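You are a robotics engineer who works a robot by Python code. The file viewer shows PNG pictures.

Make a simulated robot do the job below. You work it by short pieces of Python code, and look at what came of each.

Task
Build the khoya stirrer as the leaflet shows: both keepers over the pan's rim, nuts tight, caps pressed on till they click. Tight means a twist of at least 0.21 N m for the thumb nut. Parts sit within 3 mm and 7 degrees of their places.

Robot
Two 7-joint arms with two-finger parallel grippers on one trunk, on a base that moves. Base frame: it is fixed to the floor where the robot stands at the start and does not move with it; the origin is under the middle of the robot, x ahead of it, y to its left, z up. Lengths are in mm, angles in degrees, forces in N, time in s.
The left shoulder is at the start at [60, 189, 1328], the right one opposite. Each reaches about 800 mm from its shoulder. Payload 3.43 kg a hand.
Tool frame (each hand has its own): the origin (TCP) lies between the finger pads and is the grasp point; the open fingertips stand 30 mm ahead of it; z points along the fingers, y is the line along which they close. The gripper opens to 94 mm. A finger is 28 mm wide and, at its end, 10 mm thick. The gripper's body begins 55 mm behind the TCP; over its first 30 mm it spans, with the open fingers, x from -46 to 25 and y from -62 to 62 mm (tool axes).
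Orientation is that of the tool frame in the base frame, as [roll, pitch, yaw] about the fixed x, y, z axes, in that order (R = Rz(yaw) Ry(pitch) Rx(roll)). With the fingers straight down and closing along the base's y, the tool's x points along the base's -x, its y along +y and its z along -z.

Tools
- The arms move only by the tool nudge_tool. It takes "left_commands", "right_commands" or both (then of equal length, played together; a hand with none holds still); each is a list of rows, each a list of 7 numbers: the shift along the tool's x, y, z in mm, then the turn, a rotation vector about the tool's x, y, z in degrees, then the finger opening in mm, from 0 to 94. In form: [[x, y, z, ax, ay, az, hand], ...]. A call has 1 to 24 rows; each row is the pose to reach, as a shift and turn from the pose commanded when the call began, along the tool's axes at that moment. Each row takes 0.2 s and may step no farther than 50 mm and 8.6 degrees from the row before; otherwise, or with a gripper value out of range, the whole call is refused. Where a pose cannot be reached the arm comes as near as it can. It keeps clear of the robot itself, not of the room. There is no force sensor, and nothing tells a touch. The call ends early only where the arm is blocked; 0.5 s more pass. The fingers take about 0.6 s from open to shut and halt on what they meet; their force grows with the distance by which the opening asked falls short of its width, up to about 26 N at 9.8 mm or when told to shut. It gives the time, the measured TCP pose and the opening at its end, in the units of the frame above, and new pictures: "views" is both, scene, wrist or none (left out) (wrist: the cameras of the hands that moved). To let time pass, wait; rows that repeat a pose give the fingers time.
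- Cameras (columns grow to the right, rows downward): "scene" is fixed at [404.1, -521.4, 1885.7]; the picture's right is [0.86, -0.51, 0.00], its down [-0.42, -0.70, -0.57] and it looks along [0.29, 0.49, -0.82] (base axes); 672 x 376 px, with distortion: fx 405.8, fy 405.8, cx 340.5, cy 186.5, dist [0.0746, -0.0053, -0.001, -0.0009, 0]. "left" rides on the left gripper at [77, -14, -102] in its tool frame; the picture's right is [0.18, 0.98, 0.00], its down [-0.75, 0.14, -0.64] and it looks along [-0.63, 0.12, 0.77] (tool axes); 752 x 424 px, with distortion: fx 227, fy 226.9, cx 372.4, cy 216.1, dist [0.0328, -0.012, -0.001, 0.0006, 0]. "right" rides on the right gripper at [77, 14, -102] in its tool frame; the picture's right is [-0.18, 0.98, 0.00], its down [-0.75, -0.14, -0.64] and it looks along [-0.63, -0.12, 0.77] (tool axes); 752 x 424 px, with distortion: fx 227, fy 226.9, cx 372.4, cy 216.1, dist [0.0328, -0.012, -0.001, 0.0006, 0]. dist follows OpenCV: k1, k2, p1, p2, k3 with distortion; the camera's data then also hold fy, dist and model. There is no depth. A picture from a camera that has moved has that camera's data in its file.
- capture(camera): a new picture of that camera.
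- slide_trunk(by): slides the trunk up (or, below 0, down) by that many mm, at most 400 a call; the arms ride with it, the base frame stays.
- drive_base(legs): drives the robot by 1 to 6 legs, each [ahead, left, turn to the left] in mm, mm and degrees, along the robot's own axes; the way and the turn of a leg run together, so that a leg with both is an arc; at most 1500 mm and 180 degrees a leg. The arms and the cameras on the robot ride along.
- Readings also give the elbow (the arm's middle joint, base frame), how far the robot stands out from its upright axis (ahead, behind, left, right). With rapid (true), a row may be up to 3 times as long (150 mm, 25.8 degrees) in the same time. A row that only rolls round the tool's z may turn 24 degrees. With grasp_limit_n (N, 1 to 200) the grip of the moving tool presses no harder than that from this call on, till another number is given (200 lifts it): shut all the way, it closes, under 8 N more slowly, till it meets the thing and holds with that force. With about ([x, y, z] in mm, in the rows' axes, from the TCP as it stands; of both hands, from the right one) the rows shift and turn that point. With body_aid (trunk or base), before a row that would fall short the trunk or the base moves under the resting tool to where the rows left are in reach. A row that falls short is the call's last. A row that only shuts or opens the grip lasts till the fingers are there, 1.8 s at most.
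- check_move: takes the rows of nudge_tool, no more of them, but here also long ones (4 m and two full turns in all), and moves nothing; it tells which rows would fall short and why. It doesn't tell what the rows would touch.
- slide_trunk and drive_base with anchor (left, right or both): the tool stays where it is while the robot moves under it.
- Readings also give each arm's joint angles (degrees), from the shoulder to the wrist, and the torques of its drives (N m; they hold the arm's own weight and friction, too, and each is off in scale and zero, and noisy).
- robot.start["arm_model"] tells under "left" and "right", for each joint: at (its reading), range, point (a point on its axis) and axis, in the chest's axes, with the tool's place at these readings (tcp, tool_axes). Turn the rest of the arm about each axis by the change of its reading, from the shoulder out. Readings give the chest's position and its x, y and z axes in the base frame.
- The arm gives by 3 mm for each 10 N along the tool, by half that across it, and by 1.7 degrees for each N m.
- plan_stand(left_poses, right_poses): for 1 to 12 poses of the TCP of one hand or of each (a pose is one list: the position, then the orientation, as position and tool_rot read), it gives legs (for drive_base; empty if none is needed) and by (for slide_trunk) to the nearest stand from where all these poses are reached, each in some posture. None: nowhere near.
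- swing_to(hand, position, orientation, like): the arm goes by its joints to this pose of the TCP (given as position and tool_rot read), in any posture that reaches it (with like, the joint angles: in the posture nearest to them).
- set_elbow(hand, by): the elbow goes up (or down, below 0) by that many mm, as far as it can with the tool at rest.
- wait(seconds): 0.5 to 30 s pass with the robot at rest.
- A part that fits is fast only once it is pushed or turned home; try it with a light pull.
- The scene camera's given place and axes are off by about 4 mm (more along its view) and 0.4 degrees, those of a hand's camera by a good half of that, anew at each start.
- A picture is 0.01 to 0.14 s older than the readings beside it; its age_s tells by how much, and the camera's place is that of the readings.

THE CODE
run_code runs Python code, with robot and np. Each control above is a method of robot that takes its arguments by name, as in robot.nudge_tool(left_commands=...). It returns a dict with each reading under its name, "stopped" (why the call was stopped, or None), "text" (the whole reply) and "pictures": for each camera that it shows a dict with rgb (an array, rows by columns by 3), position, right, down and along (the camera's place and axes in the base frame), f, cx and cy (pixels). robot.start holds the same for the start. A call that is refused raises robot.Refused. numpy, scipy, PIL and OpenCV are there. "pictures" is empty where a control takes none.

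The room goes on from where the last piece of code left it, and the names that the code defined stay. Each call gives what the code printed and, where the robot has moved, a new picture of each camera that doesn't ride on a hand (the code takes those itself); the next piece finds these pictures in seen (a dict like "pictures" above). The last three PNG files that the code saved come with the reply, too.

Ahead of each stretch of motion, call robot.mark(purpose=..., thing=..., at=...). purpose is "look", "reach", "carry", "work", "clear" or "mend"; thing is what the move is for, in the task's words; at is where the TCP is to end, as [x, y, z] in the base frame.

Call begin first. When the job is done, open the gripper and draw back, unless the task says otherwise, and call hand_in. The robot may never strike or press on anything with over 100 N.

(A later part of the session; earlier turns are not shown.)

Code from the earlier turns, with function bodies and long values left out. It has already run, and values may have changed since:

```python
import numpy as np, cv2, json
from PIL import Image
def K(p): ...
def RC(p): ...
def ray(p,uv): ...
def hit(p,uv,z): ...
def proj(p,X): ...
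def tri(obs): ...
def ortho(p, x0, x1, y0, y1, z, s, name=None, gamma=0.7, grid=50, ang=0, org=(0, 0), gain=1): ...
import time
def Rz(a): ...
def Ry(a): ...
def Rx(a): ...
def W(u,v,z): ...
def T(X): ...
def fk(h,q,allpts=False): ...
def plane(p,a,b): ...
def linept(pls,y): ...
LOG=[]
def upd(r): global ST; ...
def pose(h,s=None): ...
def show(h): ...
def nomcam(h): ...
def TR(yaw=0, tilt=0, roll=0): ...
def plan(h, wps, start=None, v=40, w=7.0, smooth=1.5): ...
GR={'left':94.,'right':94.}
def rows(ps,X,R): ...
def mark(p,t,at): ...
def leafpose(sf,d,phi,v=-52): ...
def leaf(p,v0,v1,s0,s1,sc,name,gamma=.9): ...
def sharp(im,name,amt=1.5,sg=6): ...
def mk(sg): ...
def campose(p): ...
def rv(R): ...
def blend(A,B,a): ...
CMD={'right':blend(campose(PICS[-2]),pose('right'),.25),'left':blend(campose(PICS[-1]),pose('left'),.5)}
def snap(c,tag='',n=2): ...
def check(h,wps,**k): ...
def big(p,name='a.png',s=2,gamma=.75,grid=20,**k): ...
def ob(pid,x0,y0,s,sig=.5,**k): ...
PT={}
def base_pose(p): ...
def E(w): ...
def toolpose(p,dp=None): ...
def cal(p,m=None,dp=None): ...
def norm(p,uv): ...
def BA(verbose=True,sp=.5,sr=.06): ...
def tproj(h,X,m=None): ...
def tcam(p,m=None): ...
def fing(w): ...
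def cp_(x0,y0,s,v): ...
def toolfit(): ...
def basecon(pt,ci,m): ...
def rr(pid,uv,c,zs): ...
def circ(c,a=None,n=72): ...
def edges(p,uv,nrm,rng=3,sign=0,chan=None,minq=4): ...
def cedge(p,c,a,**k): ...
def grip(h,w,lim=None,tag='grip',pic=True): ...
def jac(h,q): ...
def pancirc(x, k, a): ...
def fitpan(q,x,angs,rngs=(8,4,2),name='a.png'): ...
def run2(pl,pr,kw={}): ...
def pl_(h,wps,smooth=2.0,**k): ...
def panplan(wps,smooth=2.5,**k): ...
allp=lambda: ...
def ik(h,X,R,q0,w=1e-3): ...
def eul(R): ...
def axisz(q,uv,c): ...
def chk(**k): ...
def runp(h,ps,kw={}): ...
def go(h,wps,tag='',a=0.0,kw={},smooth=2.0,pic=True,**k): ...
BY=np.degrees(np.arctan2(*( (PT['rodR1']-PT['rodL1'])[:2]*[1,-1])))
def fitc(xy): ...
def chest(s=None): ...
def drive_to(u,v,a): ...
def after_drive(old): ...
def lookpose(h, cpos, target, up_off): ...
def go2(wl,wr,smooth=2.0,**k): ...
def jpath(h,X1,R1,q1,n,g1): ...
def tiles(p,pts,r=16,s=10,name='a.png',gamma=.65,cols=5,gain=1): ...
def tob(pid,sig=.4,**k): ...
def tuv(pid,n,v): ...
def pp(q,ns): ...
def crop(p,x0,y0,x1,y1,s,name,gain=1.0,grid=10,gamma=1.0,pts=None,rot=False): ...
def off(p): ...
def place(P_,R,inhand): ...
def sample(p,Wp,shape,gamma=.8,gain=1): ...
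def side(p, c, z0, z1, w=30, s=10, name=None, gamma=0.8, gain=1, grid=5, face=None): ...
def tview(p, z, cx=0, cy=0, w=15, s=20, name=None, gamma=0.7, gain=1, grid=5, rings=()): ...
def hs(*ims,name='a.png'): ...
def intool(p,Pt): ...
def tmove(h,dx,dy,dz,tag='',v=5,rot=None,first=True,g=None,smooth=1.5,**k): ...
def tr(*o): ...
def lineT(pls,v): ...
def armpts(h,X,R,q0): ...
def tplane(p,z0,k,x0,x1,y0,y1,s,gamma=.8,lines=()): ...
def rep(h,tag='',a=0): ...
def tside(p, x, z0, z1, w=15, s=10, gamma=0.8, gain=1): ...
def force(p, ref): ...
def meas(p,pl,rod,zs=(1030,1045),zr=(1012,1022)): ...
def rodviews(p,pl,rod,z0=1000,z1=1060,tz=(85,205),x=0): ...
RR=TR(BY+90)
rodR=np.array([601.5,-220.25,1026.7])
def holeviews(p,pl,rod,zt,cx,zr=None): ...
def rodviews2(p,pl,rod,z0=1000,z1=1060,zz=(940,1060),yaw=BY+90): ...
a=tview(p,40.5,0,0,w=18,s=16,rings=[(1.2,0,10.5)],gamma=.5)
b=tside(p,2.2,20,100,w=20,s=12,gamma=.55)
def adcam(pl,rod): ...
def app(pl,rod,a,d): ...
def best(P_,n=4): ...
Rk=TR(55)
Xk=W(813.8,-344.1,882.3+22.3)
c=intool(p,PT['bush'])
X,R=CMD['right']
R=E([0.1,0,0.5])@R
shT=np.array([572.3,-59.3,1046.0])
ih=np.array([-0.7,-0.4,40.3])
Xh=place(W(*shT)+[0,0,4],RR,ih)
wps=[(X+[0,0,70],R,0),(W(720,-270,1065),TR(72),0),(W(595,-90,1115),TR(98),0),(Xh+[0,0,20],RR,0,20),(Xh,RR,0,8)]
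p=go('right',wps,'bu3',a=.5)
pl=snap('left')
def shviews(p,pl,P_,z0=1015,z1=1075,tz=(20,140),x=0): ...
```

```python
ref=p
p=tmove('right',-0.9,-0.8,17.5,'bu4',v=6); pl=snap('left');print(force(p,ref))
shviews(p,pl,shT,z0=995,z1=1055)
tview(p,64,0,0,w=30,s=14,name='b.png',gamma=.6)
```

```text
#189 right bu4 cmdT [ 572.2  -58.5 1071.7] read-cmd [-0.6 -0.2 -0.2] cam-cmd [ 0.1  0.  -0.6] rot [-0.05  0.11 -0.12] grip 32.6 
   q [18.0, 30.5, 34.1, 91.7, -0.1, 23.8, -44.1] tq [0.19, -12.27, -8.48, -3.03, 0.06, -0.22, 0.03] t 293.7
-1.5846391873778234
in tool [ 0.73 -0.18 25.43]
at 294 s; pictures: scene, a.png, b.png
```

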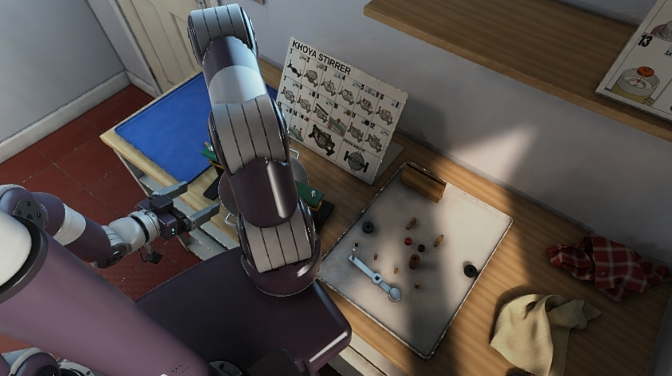

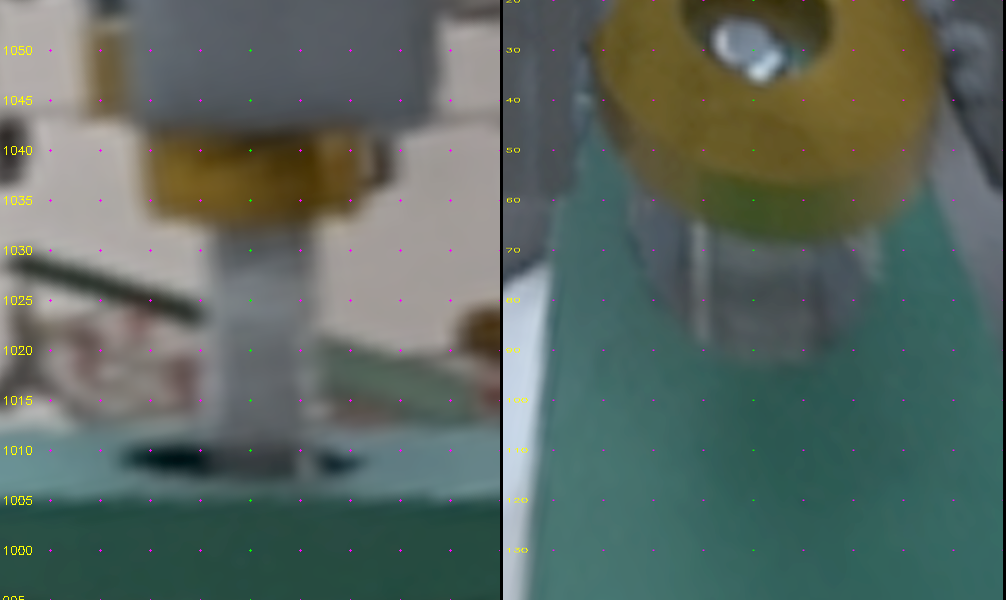

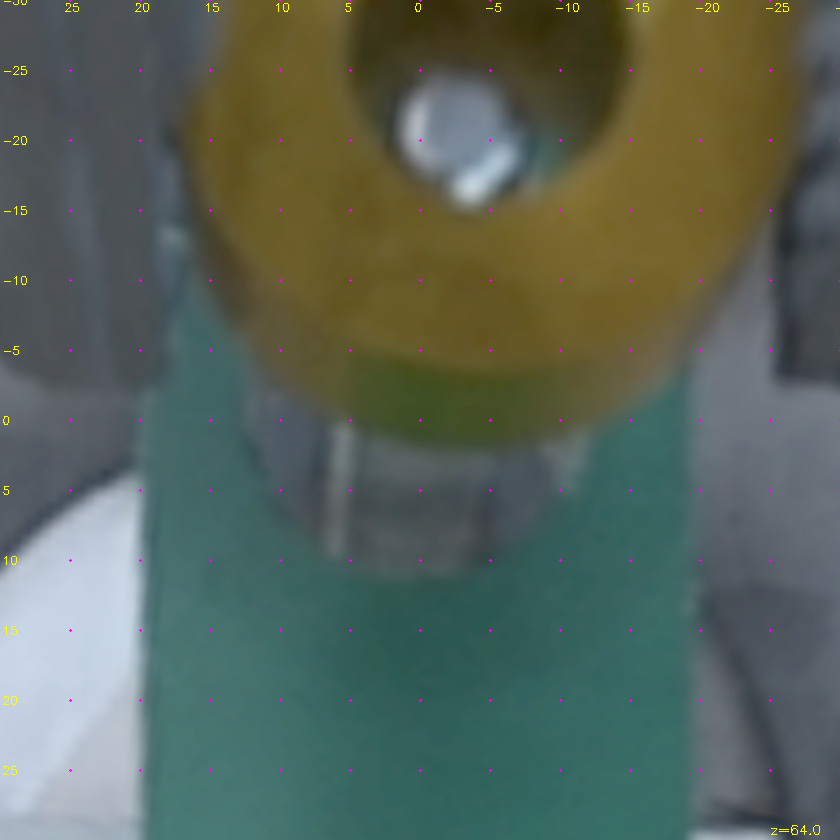

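```python
p=tmove('right',-0.8,0.55,28,'bu5',v=7); pl=snap('left');print(force(p,ref))
shviews(p,pl,shT,z0=990,z1=1050)
tview(p,22.3,0,0,w=28,s=14,name='b.png',rings=[(-0.7,-0.4,7.5),(-0.7,-0.4,17)],gamma=.6)
```

```text
#191 right bu5 cmdT [ 571.5  -57.9 1043.7] read-cmd [ 1.1 -0.4  1.8] cam-cmd [0.7 0.4 2.3] rot [ 0.11  0.1  -0.17] grip 32.6 
   q [18.0, 34.4, 35.4, 89.5, 0.0, 20.8, -44.1] tq [-0.54, -12.54, -7.83, -2.17, -0.06, -0.01, 0.09] t 295.3
-0.8260439661335925
in tool [ 1.51  0.02 -0.95]
at 295 s; pictures: scene, a.png, b.png
```

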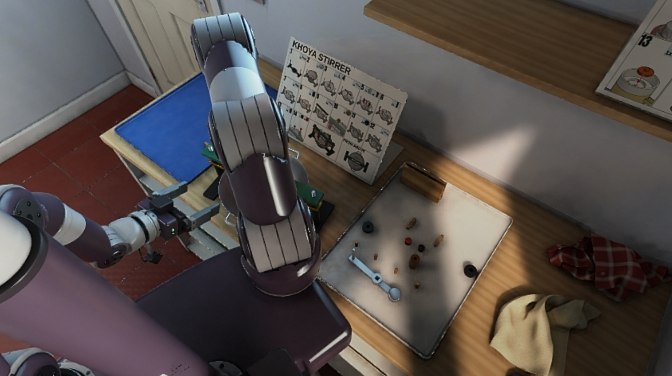

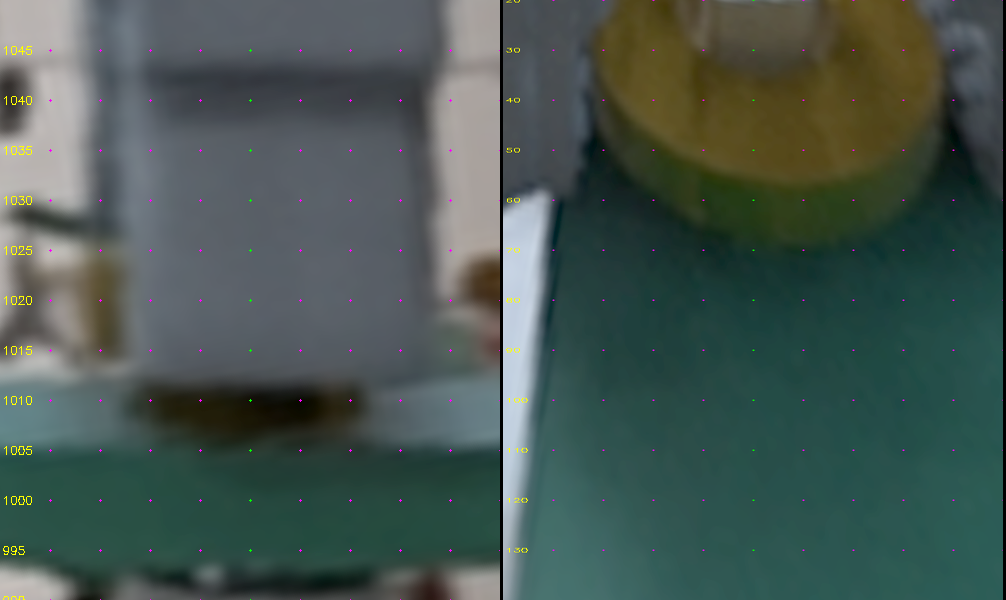

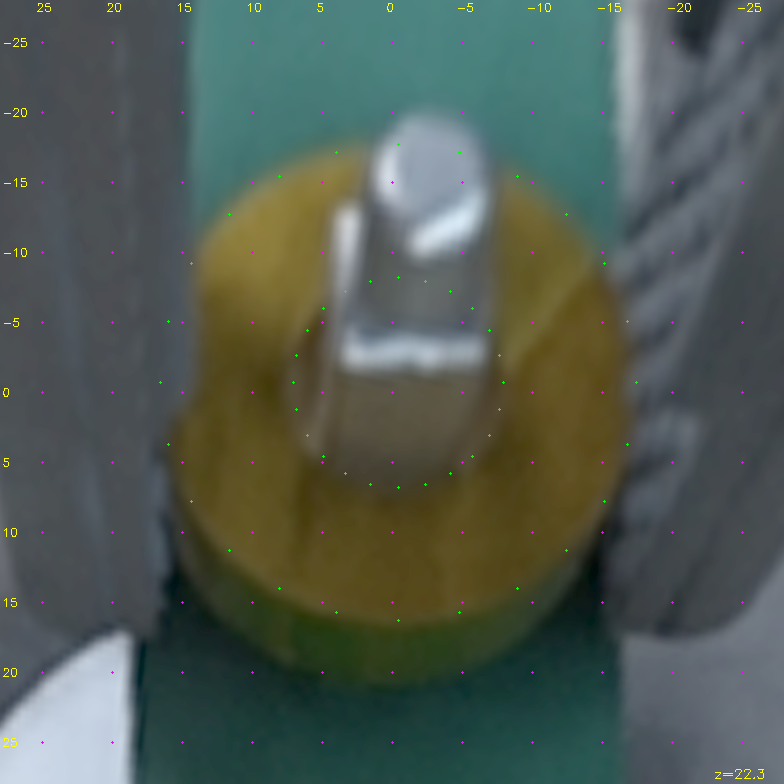

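```python
p=tmove('right',0,0,5.5,'bu6',v=3); pl=snap('left');print(force(p,ref))
shviews(p,pl,shT,z0=990,z1=1050)
```

```text
#193 right bu6 cmdT [ 571.5  -57.9 1038.2] read-cmd [ 0.2 -0.4  1.5] cam-cmd [0.8 0.3 1.8] rot [ 0.06  0.2  -0.14] grip 32.6 
   q [18.0, 35.3, 35.6, 89.0, 0.0, 20.2, -44.1] tq [0.34, -12.84, -8.18, -2.5, -0.05, -0.18, 0.12] t 296.4
-1.9041181516472439
in tool [ 1.51 -0.14 -6.71]
at 296 s; pictures: scene, a.png
```

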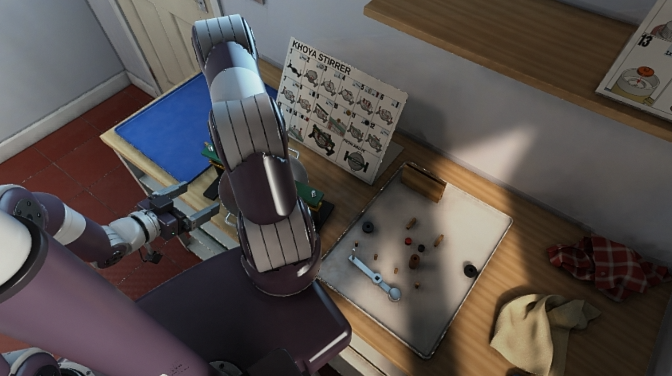

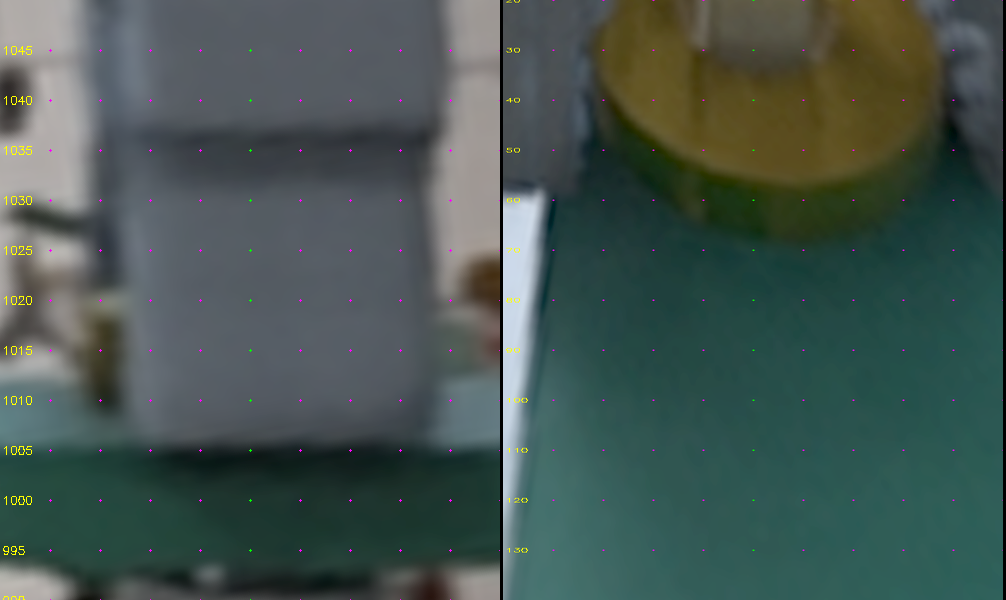

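```python
X,R=CMD['right']
mark('clear','bush',X+[0,0,55])
grip('right',46,pic=False)
Rk=TR(155);Xk=W(674.35,-349.8,881.35+16)
mark('reach','thumb nut',Xk)
wps=[(X+[0,0,52],R,46),(W(610,-150,1092),TR(115),45),(W(665,-310,1040),TR(148),45),(Xk+[0,0,60],Rk,45,30),(Xk+[0,0,24],Rk,45,12)]
p=go('right',wps,'nu1',a=.5);pl=snap('left')
c=intool(p,PT['nut1']);print(c)
tview(p,c[2],0,0,w=35,s=12,name='b.png',rings=[(c[0],c[1],5.25),(c[0],c[1],15.5)],gamma=.5)
side(cal(pl),shT,975,1055,w=40,s=9,face=BY+90,name='a.png')
```

```text
#195 right nu1 cmdT [ 674.3 -349.8  921.4] read-cmd [-0.   0.6 -0.1] cam-cmd [-0.4  0.1  0.9] rot [ 0.    0.46 -0.25] grip 45.6 
   q [69.6, 48.7, 45.4, 84.6, 0.1, 1.6, -150.6] tq [0.3, -11.54, -6.25, -0.99, -0.03, -0.05, 0.04] t 300.7
[ 0.56 -0.04 40.46]
at 301 s; pictures: scene, b.png, a.png
```

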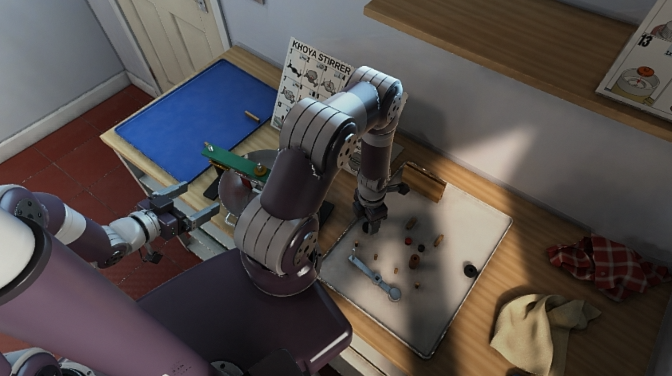

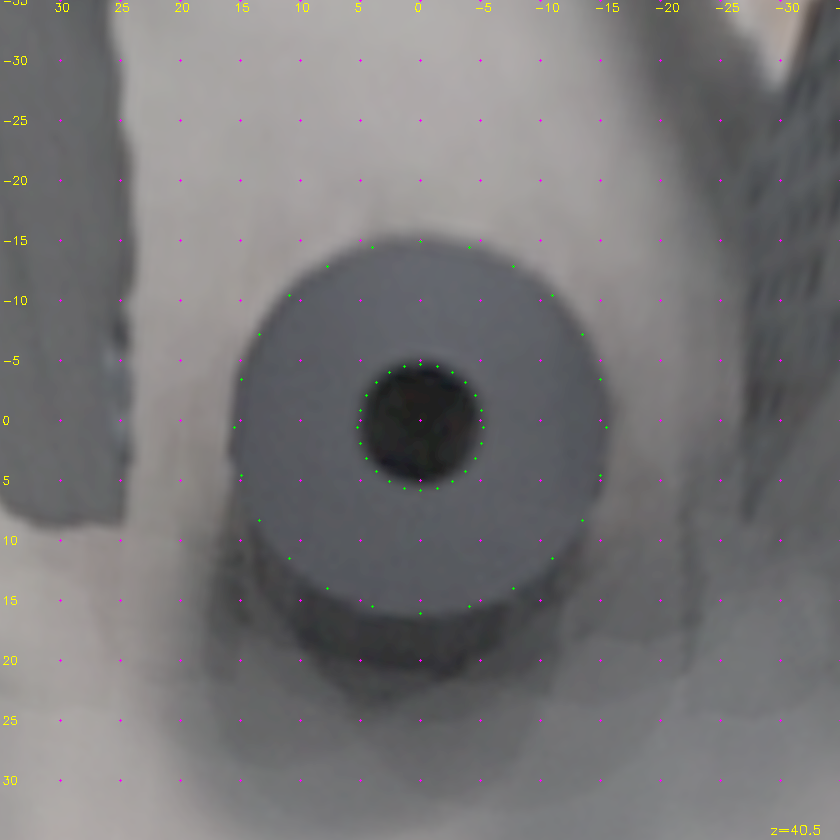

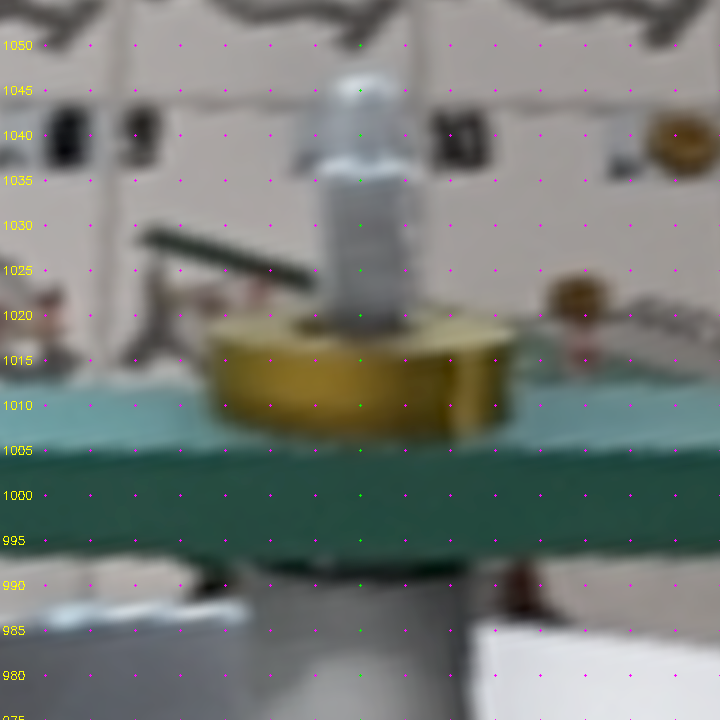

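```python
p=tmove('right',0.2,0.1,24,'nu2',v=9)
p=grip('right',0)
tview(p,16.5,0,0,w=28,s=14,name='b.png',rings=[(0,0,5.25),(0,0,15.5)],gamma=.5)
```

```text
#197 right nu2 cmdT [ 674.3 -349.8  897.8] read-cmd [ 0.8 -1.1 -0.4] cam-cmd [ 1.1 -0.3  0.5] rot [ 0.01  0.36 -0.24] grip 45.6 
   q [69.7, 51.3, 48.2, 79.1, 0.1, 1.6, -150.7] tq [0.23, -11.95, -5.99, -0.44, 0.04, -0.04, 0.04] t 301.9
#198 grip grip 29.6 read-cmd [ 1.  -1.5 -0.4] cam-cmd [-0.2 -0.3 -0. ] tq [-0.32, -11.35, -6.15, -0.83, -0.04, 0.07, 0.09] t 302.5
at 303 s; pictures: scene, b.png
```

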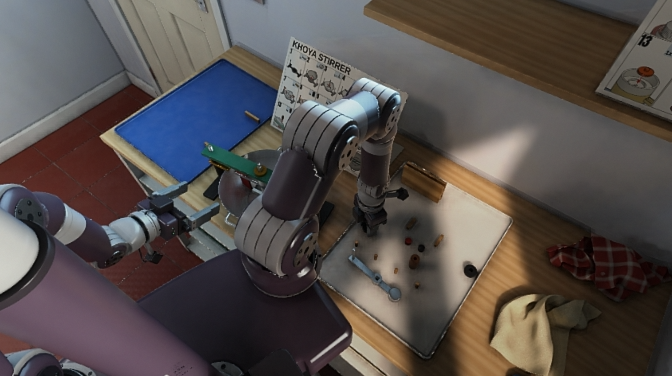

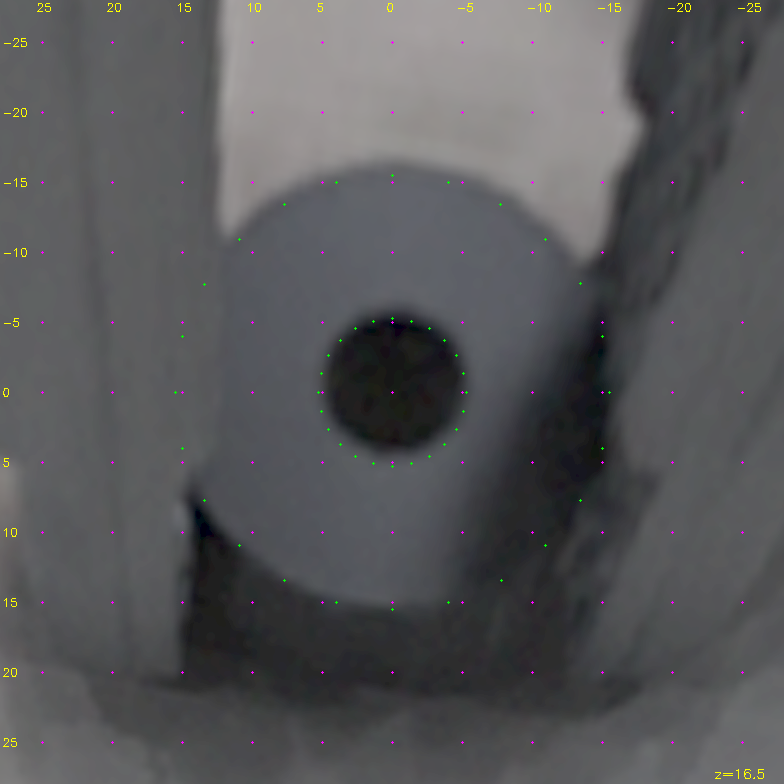

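```python
X,R=CMD['right'];R=E([0,0.15,-0.15])@R;CMD['right']=(X,R)
RN=TR(BY+180);ihN=np.array([-0.75,-0.15,33.5])
Xh=place(W(*rodR)+[0,0,4],RN,ihN)
mark('carry','thumb nut',Xh-[0,0,22])
wps=[(X+[0,0,70],R,0),(W(650,-310,1060),TR(170),0),(W(607,-232,1088),TR(188),0),(Xh+[0,0,18],RN,0,15),(Xh,RN,0,7)]
p=go('right',wps,'nu3',a=.5); pl=snap('left')
def nutviews(p,pl,rod):
    c=intool(p,rod);print('in tool',c.round(2))
    a=side(cal(pl),rod,1000,1060,w=25,s=10,face=BY+90,gamma=.6)
    b=tview(p,c[2]+18.3,0,0,w=25,s=12,gamma=.5,rings=[(c[0],c[1],5.7)])
    hs(a,b,name='a.png')
nutviews(p,pl,rodR)
Image.fromarray(p['rgb']).save('b.png')
```

```text
#199 right nu3 cmdT [ 602.3 -220.3 1064.2] read-cmd [-0.2 -2.4  1.4] cam-cmd [-0.5 -1.1  0.3] rot [0.16 0.25 0.  ] grip 29.6 
   q [42.1, 13.8, 49.7, 104.6, 0.9, 12.0, -159.2] tq [0.37, -9.14, -7.08, -1.49, -0.08, -0.04, 0.08] t 305.4
in tool [-0.04 -1.44 38.22]
at 305 s; pictures: scene, a.png, b.png
```

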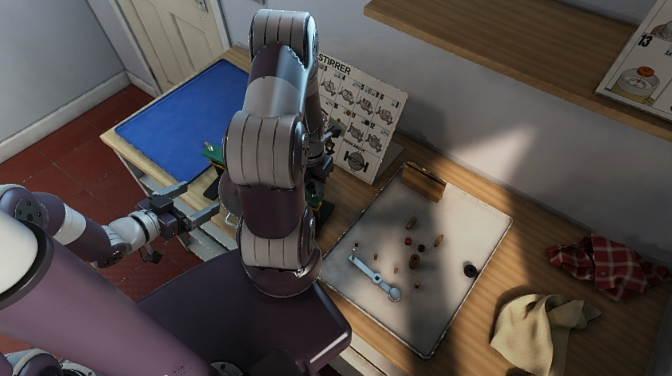

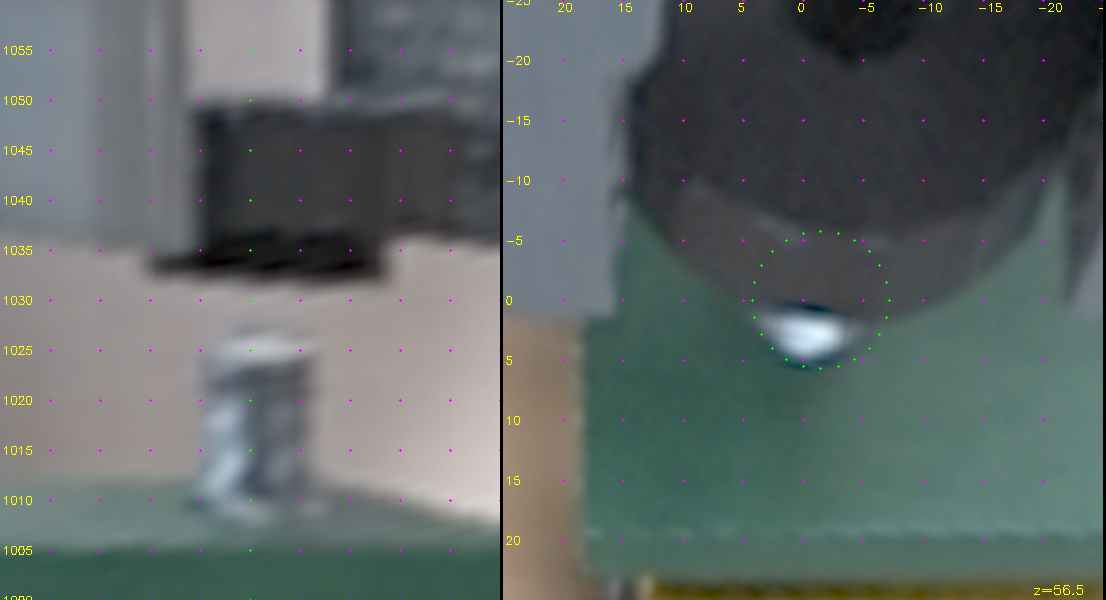

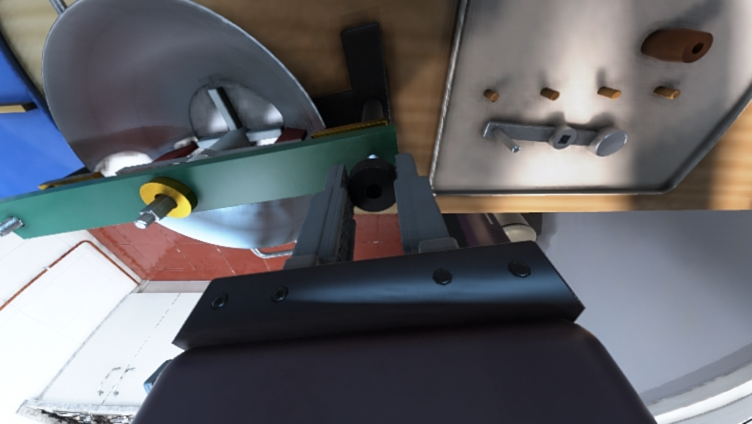

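```python
ref=p
p=tmove('right',0.25,-0.75,10,'nu4',v=4); pl=snap('left');print(force(p,ref))
nutviews(p,pl,rodR)
```

```text
#201 right nu4 cmdT [ 602.1 -220.7 1054.8] read-cmd [-0.3  0.  -0.5] cam-cmd [-1.8  2.  -0.3] rot [ 0.01  0.23 -0.13] grip 29.6 
   q [41.7, 15.6, 50.4, 103.4, 0.8, 10.6, -158.7] tq [-0.04, -9.26, -6.89, -1.31, 0.01, -0.07, 0.04] t 306.6
0.18247001346094732
in tool [ 0.2   0.4  27.87]
at 307 s; pictures: scene, a.png
```

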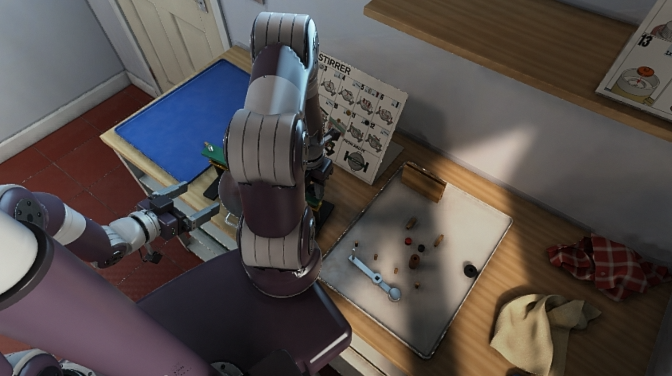

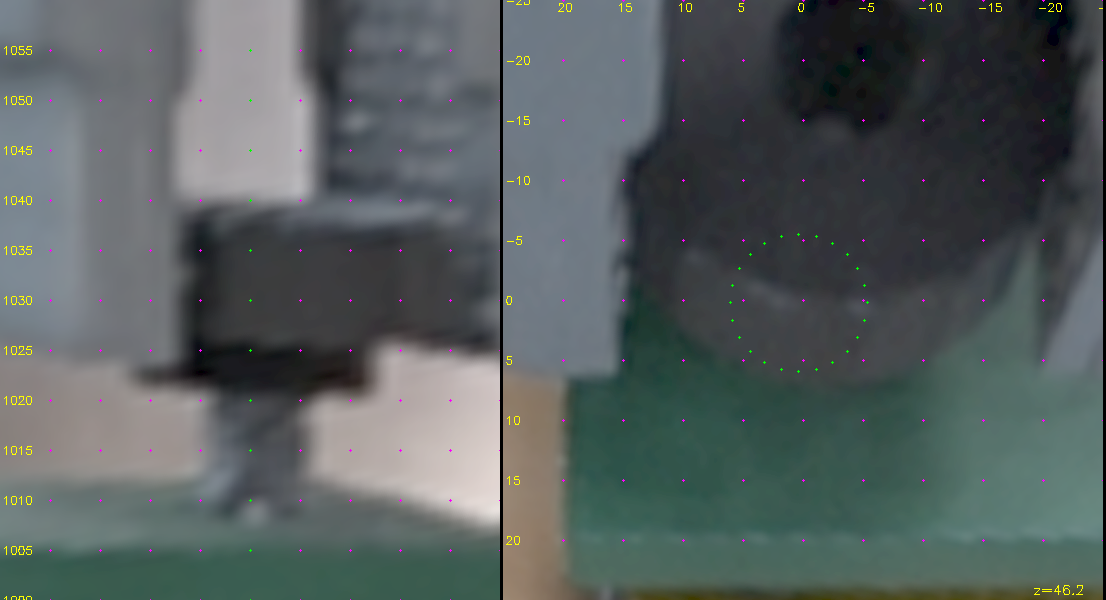

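```python
p=tmove('right',0,0.2,7,'nu5',v=3); pl=snap('left');print(force(p,ref))
nutviews(p,pl,rodR)
```

```text
#203 right nu5 cmdT [ 602.1 -220.9 1047.8] read-cmd [ 0.1  0.4 -0. ] cam-cmd [-0.5  0.9  1.9] rot [-0.11  0.2  -0.16] grip 29.5 
   q [41.8, 16.7, 50.8, 102.6, 0.9, 10.0, -158.9] tq [0.16, -8.04, -6.77, -1.87, 0.09, -0.37, 0.02] t 307.6
2.4600157877386817
in tool [-0.35 -0.26 21.85]
at 308 s; pictures: scene, a.png
```

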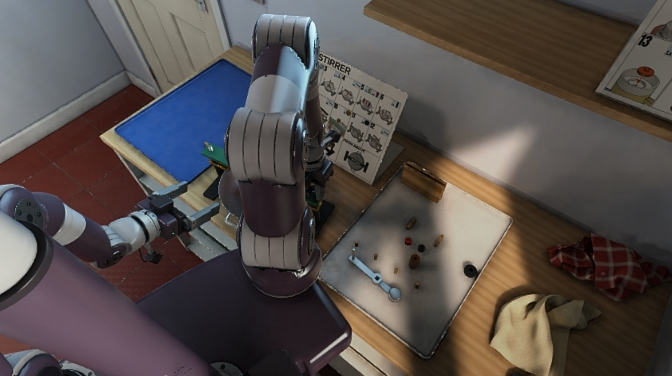

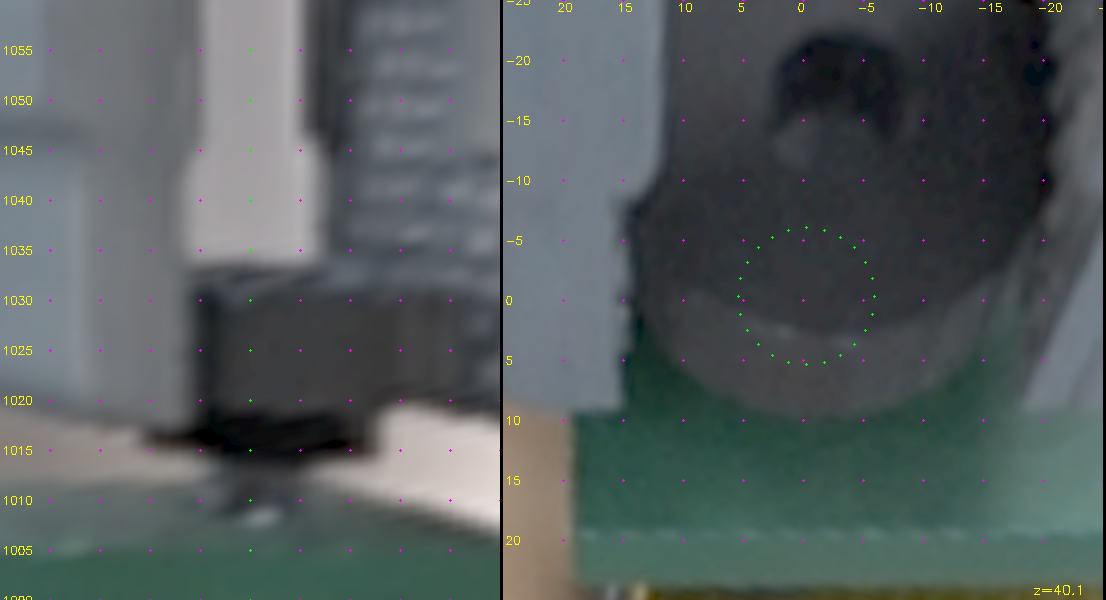

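```python
def screw(ang,dz,c=ihN,step=16,tag='screw',g=None,kw={},pic=True):
    X,R=CMD['right'];c0=X+R@[c[0],c[1],0];n=int(np.ceil(abs(ang)/step))+1;ps=[]
    f=np.r_[0.5,np.ones(max(n-2,0)),0.5];f=np.cumsum(f)/f.sum()
    for t in f:
        R2=R@E([0,0,ang*t]);ps.append((c0+R@[0,0,dz*t]-R2@[c[0],c[1],0],R2,GR['right'] if g is None else g))
    # a call's rotation vector stays under half a turn
    k=int(np.ceil(abs(ang)/170));sz=int(np.ceil(len(ps)/k))
    r=runp('right',ps,kw)
    if not pic: return r
    time.sleep(.6);return rep('right',tag)
```

```text
at 308 s; pictures: none, as the robot has not moved
```

```python
mark('work','thumb nut',CMD['right'][0]-[0,0,6])
print(p['q'])
try:
    p=screw(120,2.0,tag='sc1')
except robot.Refused as e:
    print('refused',e);p=screw(120,2.0,step=8.3,tag='sc1')
pl=snap('left');print(force(p,ref))
nutviews(p,pl,rodR)
Image.fromarray(p['rgb']).save('b.png')
```

```text
[41.8, 16.7, 50.8, 102.6, 0.9, 10.0, -158.9]
#205 right sc1 cmdT [ 601.  -221.6 1045.8] read-cmd [0.1 0.3 2.3] cam-cmd [1.6 1.1 2.8] rot [-0.04 -0.16 -0.13] grip 29.5 
   q [41.8, 16.7, 50.0, 103.6, 0.0, 9.6, -38.0] tq [-0.09, -7.24, -5.49, -0.88, 0.09, -0.11, 0.06] t 309.8
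6.6917208185167025
in tool [-0.69  0.41 20.79]
at 310 s; pictures: scene, a.png, b.png
```

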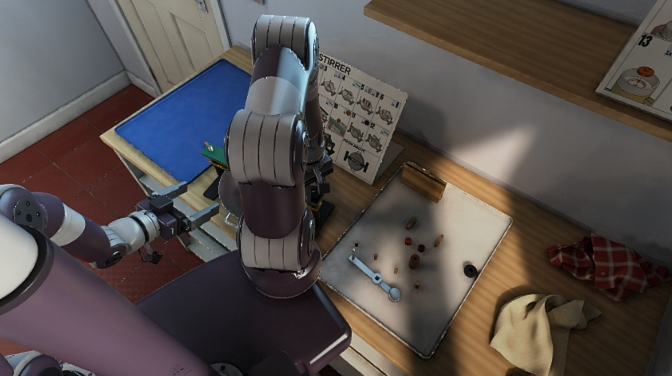

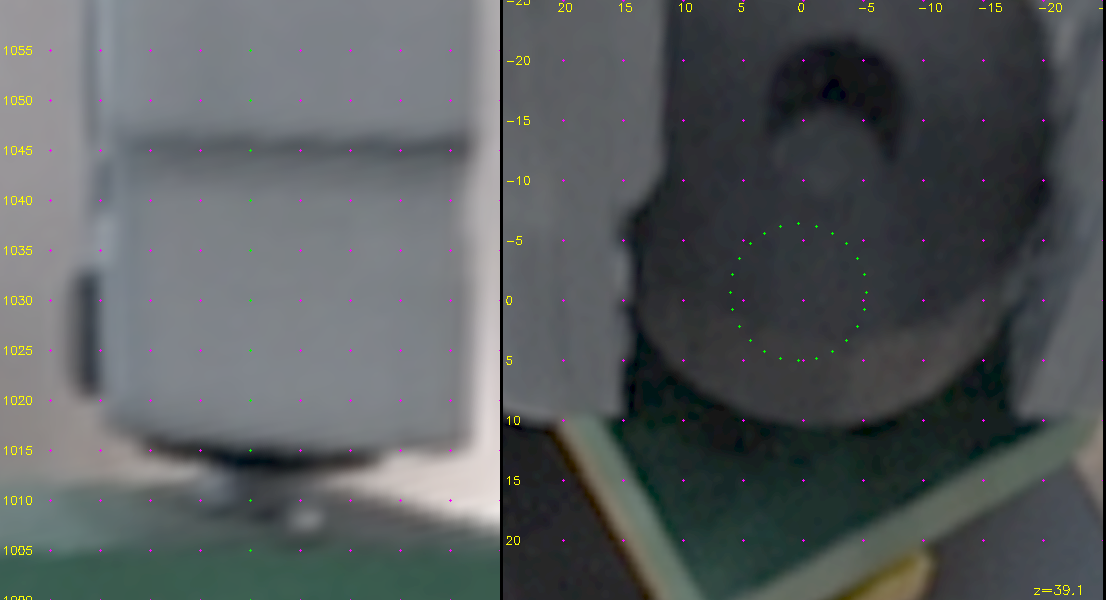

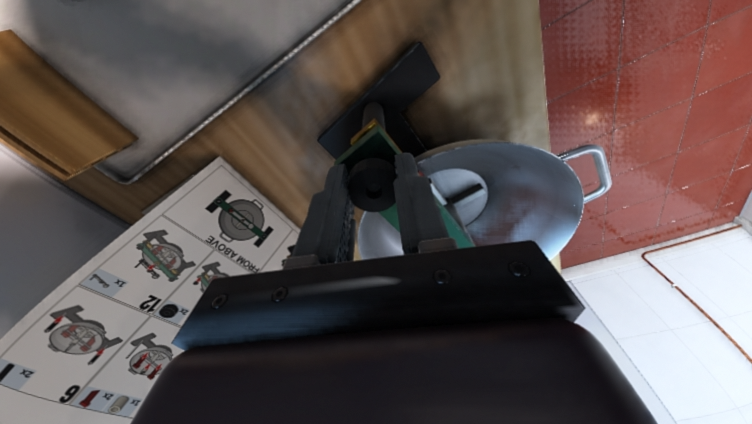

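```python
p=screw(200,1.2,tag='sc2',step=20)
pl=snap('left');print(force(p,ref))
nutviews(p,pl,rodR)
```

```text
#207 right sc2 cmdT [ 601.9 -220.4 1044.6] read-cmd [-0.4  0.2  3.7] cam-cmd [-0.1  1.1  2.7] rot [-0.19 -0.02 -0.03] grip 29.2 
   q [41.6, 17.6, 49.1, 103.7, -0.3, 9.6, 162.4] tq [-0.08, -7.16, -5.34, -1.42, 0.09, -0.16, 0.09] t 312.3
6.795156135098802
in tool [-0.43 -0.03 19.91]
at 312 s; pictures: scene, a.png
```

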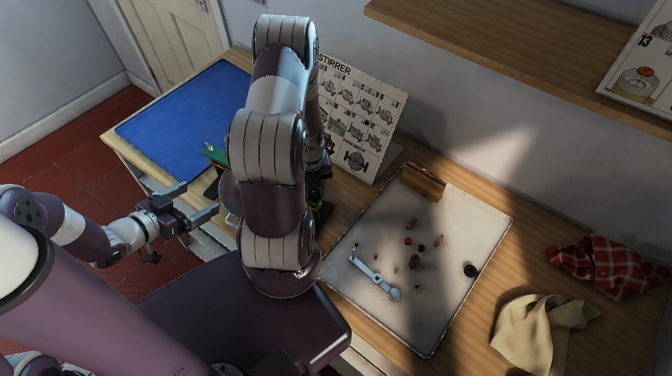

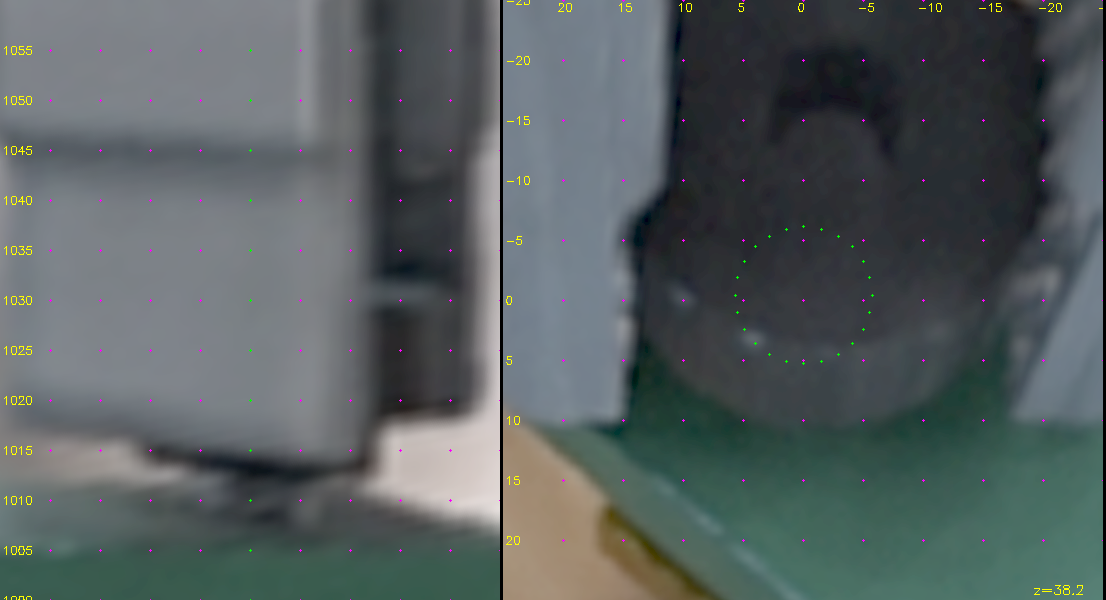

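```python
def rewind(ang,dz,c=(0,0)):
    grip('right',42,pic=False)
    X,R=CMD['right'];n=int(np.ceil(abs(ang)/22.5))+1;f=np.r_[0.5,np.ones(n-2),0.5];f=np.cumsum(f)/f.sum()
    ps=[(X+R@[c[0],c[1],dz]*t,R@E([0,0,-ang*t]),42) for t in f]
    return runp('right',ps)
rewind(322,-1.5,c=(-0.6,-0.1))
p=grip('right',0,lim=18);pl=snap('left');ref=p;print(p['q'])
a=side(cal(pl),rodR,1000,1045,w=25,s=10,face=BY+90,gamma=.6)
b=tview(p,16.0,0,0,w=22,s=10,rings=[(0,0,5.25),(0,0,15.5)],gamma=.5)
hs(a,b,name='a.png')
```

```text
Traceback (most recent call last):
  File "code163", line 6, in <module>
    rewind(322,-1.5,c=(-0.6,-0.1))
    ~~~~~~^^^^^^^^^^^^^^^^^^^^^^^^
  File "code163", line 5, in rewind
    return runp('right',ps)
  File "code44", line 6, in runp
    st=int(np.ceil(len(ps)/24));chk(**{h+'_commands':rows(ps[::-1][::st][::-1],*CMD[h])})
                                ~~~^^^^^^^^^^^^^^^^^^^^^^^^^^^^^^^^^^^^^^^^^^^^^^^^^^^^^^
  File "code44", line 4, in chk
    if 'every row is in reach' not in t: raise RuntimeError(t)
                                         ^^^^^^^^^^^^^^^^^^^^^
RuntimeError: right hand would fall short: row 9 (row 9: joint 5, 7 at its end (1 is at the shoulder); short by 1.0 mm and 3.0 degrees; another posture of the arm reaches the last pose; with body_aid the robot looks for a place from which the rows are in reach)
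at 313 s; pictures: scene
```

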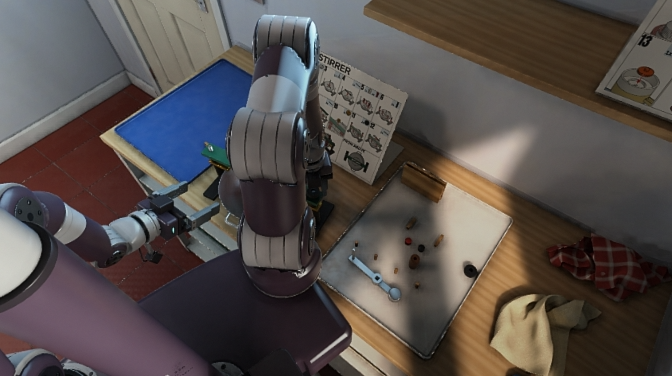

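```python
def roll(ang,sh,g,step=22.5,kw={}):
    X,R=CMD['right'];n=max(2,int(np.ceil(abs(ang)/step))+1);f=np.r_[0.5,np.ones(n-2),0.5];f=np.cumsum(f)/f.sum()
    rw=[[*map(float,np.array(sh)*t),0,0,float(ang*t),float(g)] for t in f]
    chk(right_commands=rw)
    r=upd(robot.nudge_tool(right_commands=rw,**kw));CMD['right']=(X+R@sh,R@E([0,0,ang]));GR['right']=float(g)
    if r.get('stopped') or 'out of reach' in r['text']: print(r['text']);CMD['right']=pose('right');raise RuntimeError('stopped')
    return r
roll(-322,[-0.6,-0.1,-1.5],42)
p=grip('right',0,lim=18);pl=snap('left');ref=p;print(p['q'])
def nv(p,pl,rod,zt=16):
    a=side(cal(pl),rod,1000,1045,w=25,s=10,face=BY+90,gamma=.6)
    b=tview(p,zt,0,0,w=22,s=10,rings=[(0,0,5.25),(0,0,15.5)],gamma=.5)
    hs(a,b,name='a.png')
nv(p,pl,rodR)
```

```text
#209 grip grip 29.1 read-cmd [ 1.7 -1.6 -1.2] cam-cmd [ 0.9  1.5 -1. ] tq [-1.31, -9.03, -6.32, -0.55, 0.09, 0.22, 0.06] t 317.4
[41.7, 18.1, 48.7, 104.2, 0.7, 8.8, -160.8]
at 317 s; pictures: scene, a.png
```

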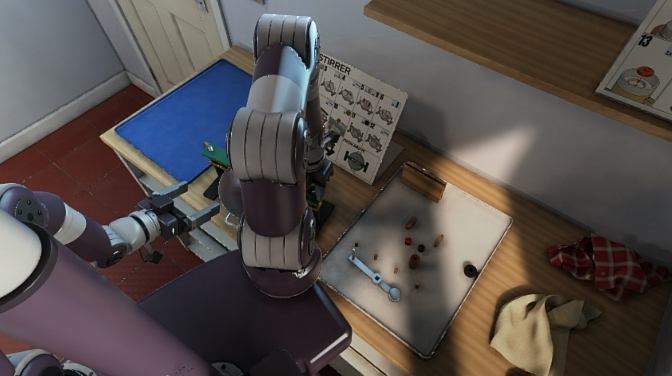

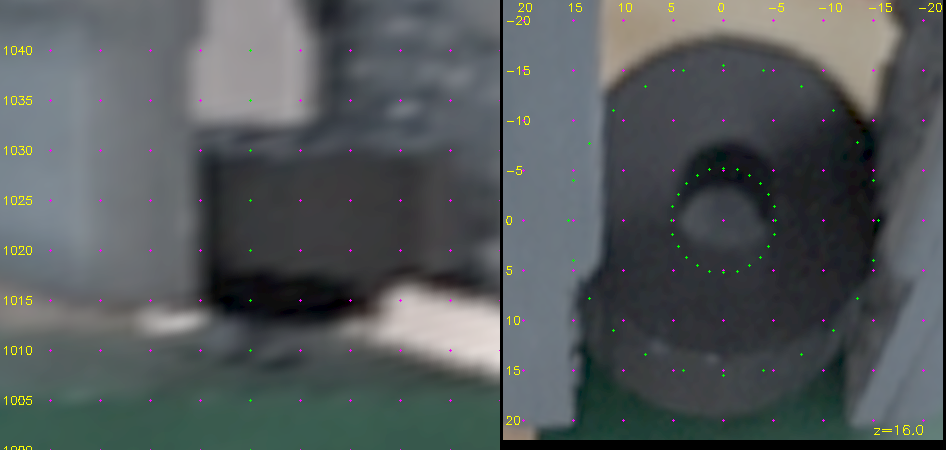

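```python
roll(322,[0,0,1.3],0,step=20)
time.sleep(.6);p=rep('right','sc3');pl=snap('left');print(force(p,ref))
nv(p,pl,rodR,14)
```

```text
#211 right sc3 cmdT [ 601.5 -220.8 1044.8] read-cmd [ 0.7  0.5 -0.7] cam-cmd [ 0.3  0.9 -1.3] rot [-0.05  0.16 -0.05] grip 29.3 
   q [41.7, 18.2, 49.0, 103.9, 0.8, 8.8, 161.2] tq [0.03, -8.57, -6.23, -0.95, 0.03, 0.29, -0.03] t 321.8
0.855238568329268
at 322 s; pictures: scene, a.png
```

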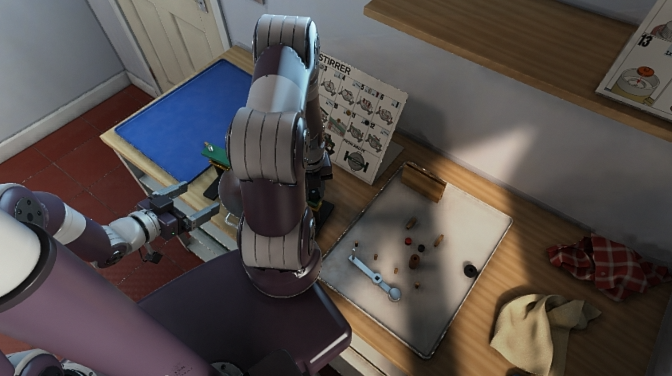

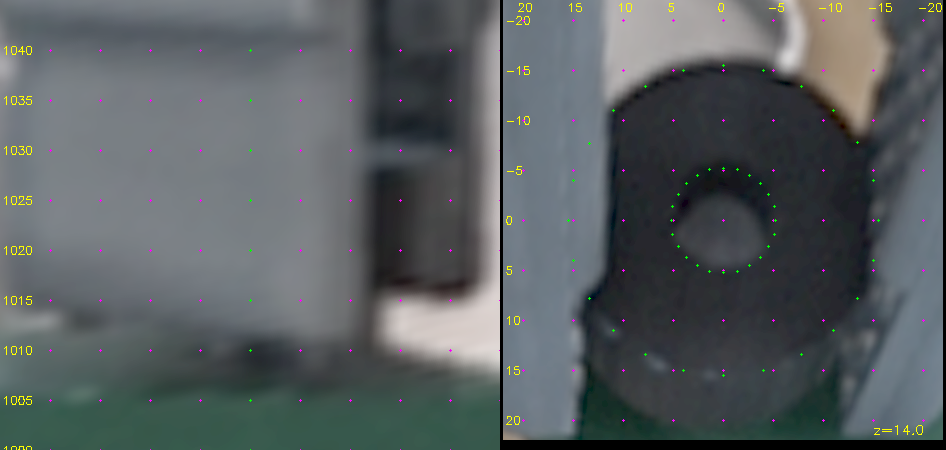

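```python
def stroke(up=1.3,dn=1.3,ang=322,c=(0,0),tag='sc',back=None):
    grip('right',40,pic=False)
    roll(-(back or ang),[c[0],c[1],-up],40)
    grip('right',0,pic=False)
    roll(ang,[0,0,dn],0,step=20)
    time.sleep(.6);return rep('right',tag),snap('left')
p,pl=stroke(up=1.3,tag='sc4');print(force(p,ref))
nv(p,pl,rodR,15.3)
```

```text
#213 right sc4 cmdT [ 601.5 -220.8 1044.8] read-cmd [-1.5  1.5 -0.8] cam-cmd [-2.5  0.9 -0.5] rot [-0.12  0.3  -0.13] grip 30.0 
   q [41.8, 19.3, 47.4, 104.9, 0.8, 8.5, 161.1] tq [0.3, -9.37, -8.08, -2.97, 0.2, -0.61, -0.05] t 332.0
-4.8535038828393295
at 332 s; pictures: scene, a.png
```

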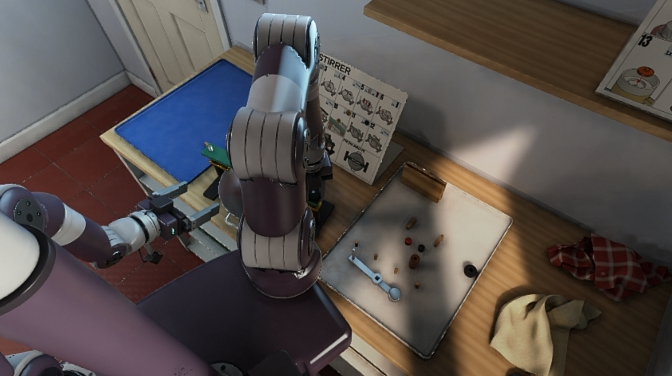

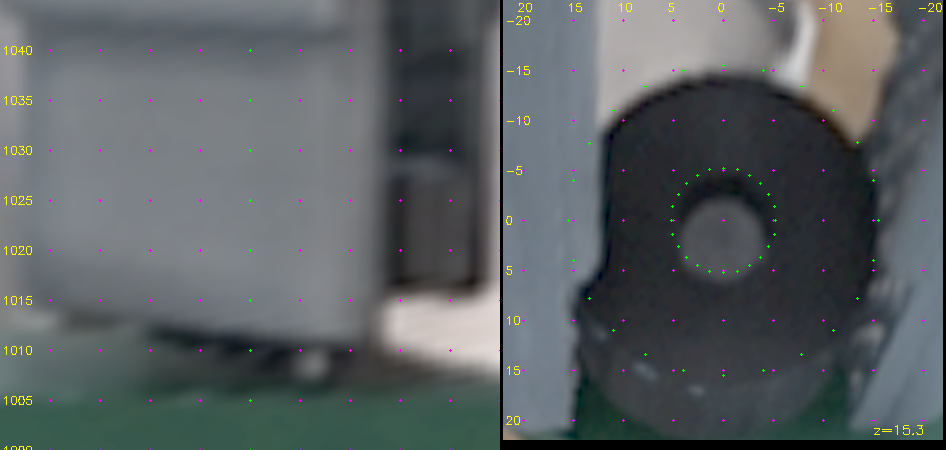

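```python
p,pl=stroke(up=1.0,tag='sc5');print(force(p,ref))
nv(p,pl,rodR,16.3)
```

```text
#215 right sc5 cmdT [ 601.5 -220.8 1044.5] read-cmd [-0.2  0.5 -0. ] cam-cmd [-0.6  1.1  0.6] rot [-0.07 -0.01 -0.1 ] grip 30.7 
   q [41.7, 23.5, 40.6, 109.6, 0.2, 6.2, 162.0] tq [0.11, -8.55, -6.37, -1.43, 0.0, -0.17, 0.03] t 341.4
0.5137296887254803
at 341 s; pictures: scene, a.png
```

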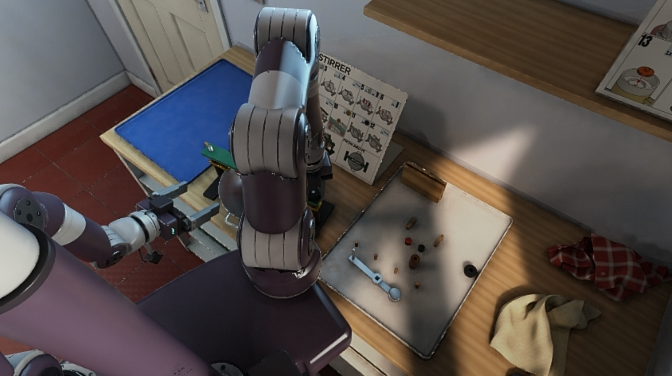

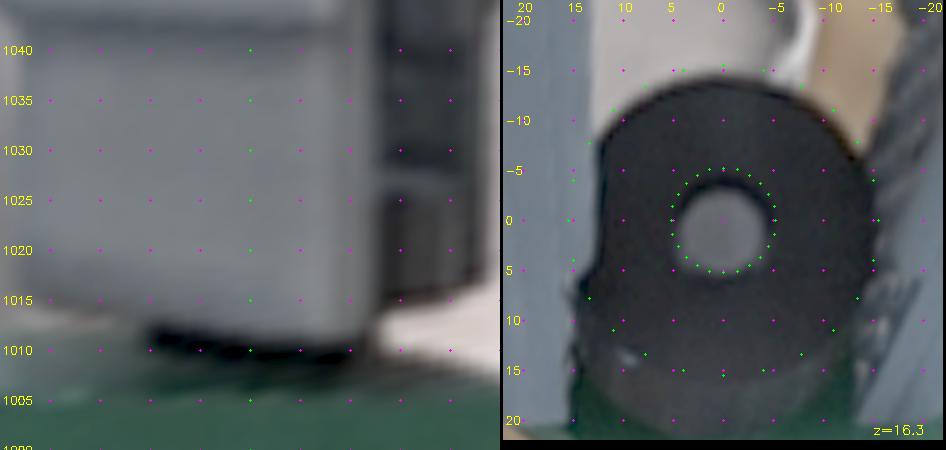

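```python
p,pl=stroke(up=0.3,dn=1.1,tag='sc6');print(force(p,ref))
nv(p,pl,rodR,17)
print([ (l.get('time'),l['right_joint torques'][6]) for l in LOG[-6:]])
```

```text
#217 right sc6 cmdT [ 601.5 -220.8 1043.7] read-cmd [-1.1  1.3 -2.9] cam-cmd [-0.7  0.6 -0.7] rot [-0.15  0.22 -0.07] grip 31.1 
   q [41.5, 24.1, 40.4, 109.7, 0.1, 5.8, 162.2] tq [-0.36, -9.76, -7.17, -1.27, -0.17, 0.3, 0.04] t 351.3
-3.300633988890973
[(337.4, 0.0), (341.4, 0.03), (341.9, -0.01), (345.5, 0.0), (346.7, 0.0), (351.3, 0.04)]
at 351 s; pictures: scene, a.png
```

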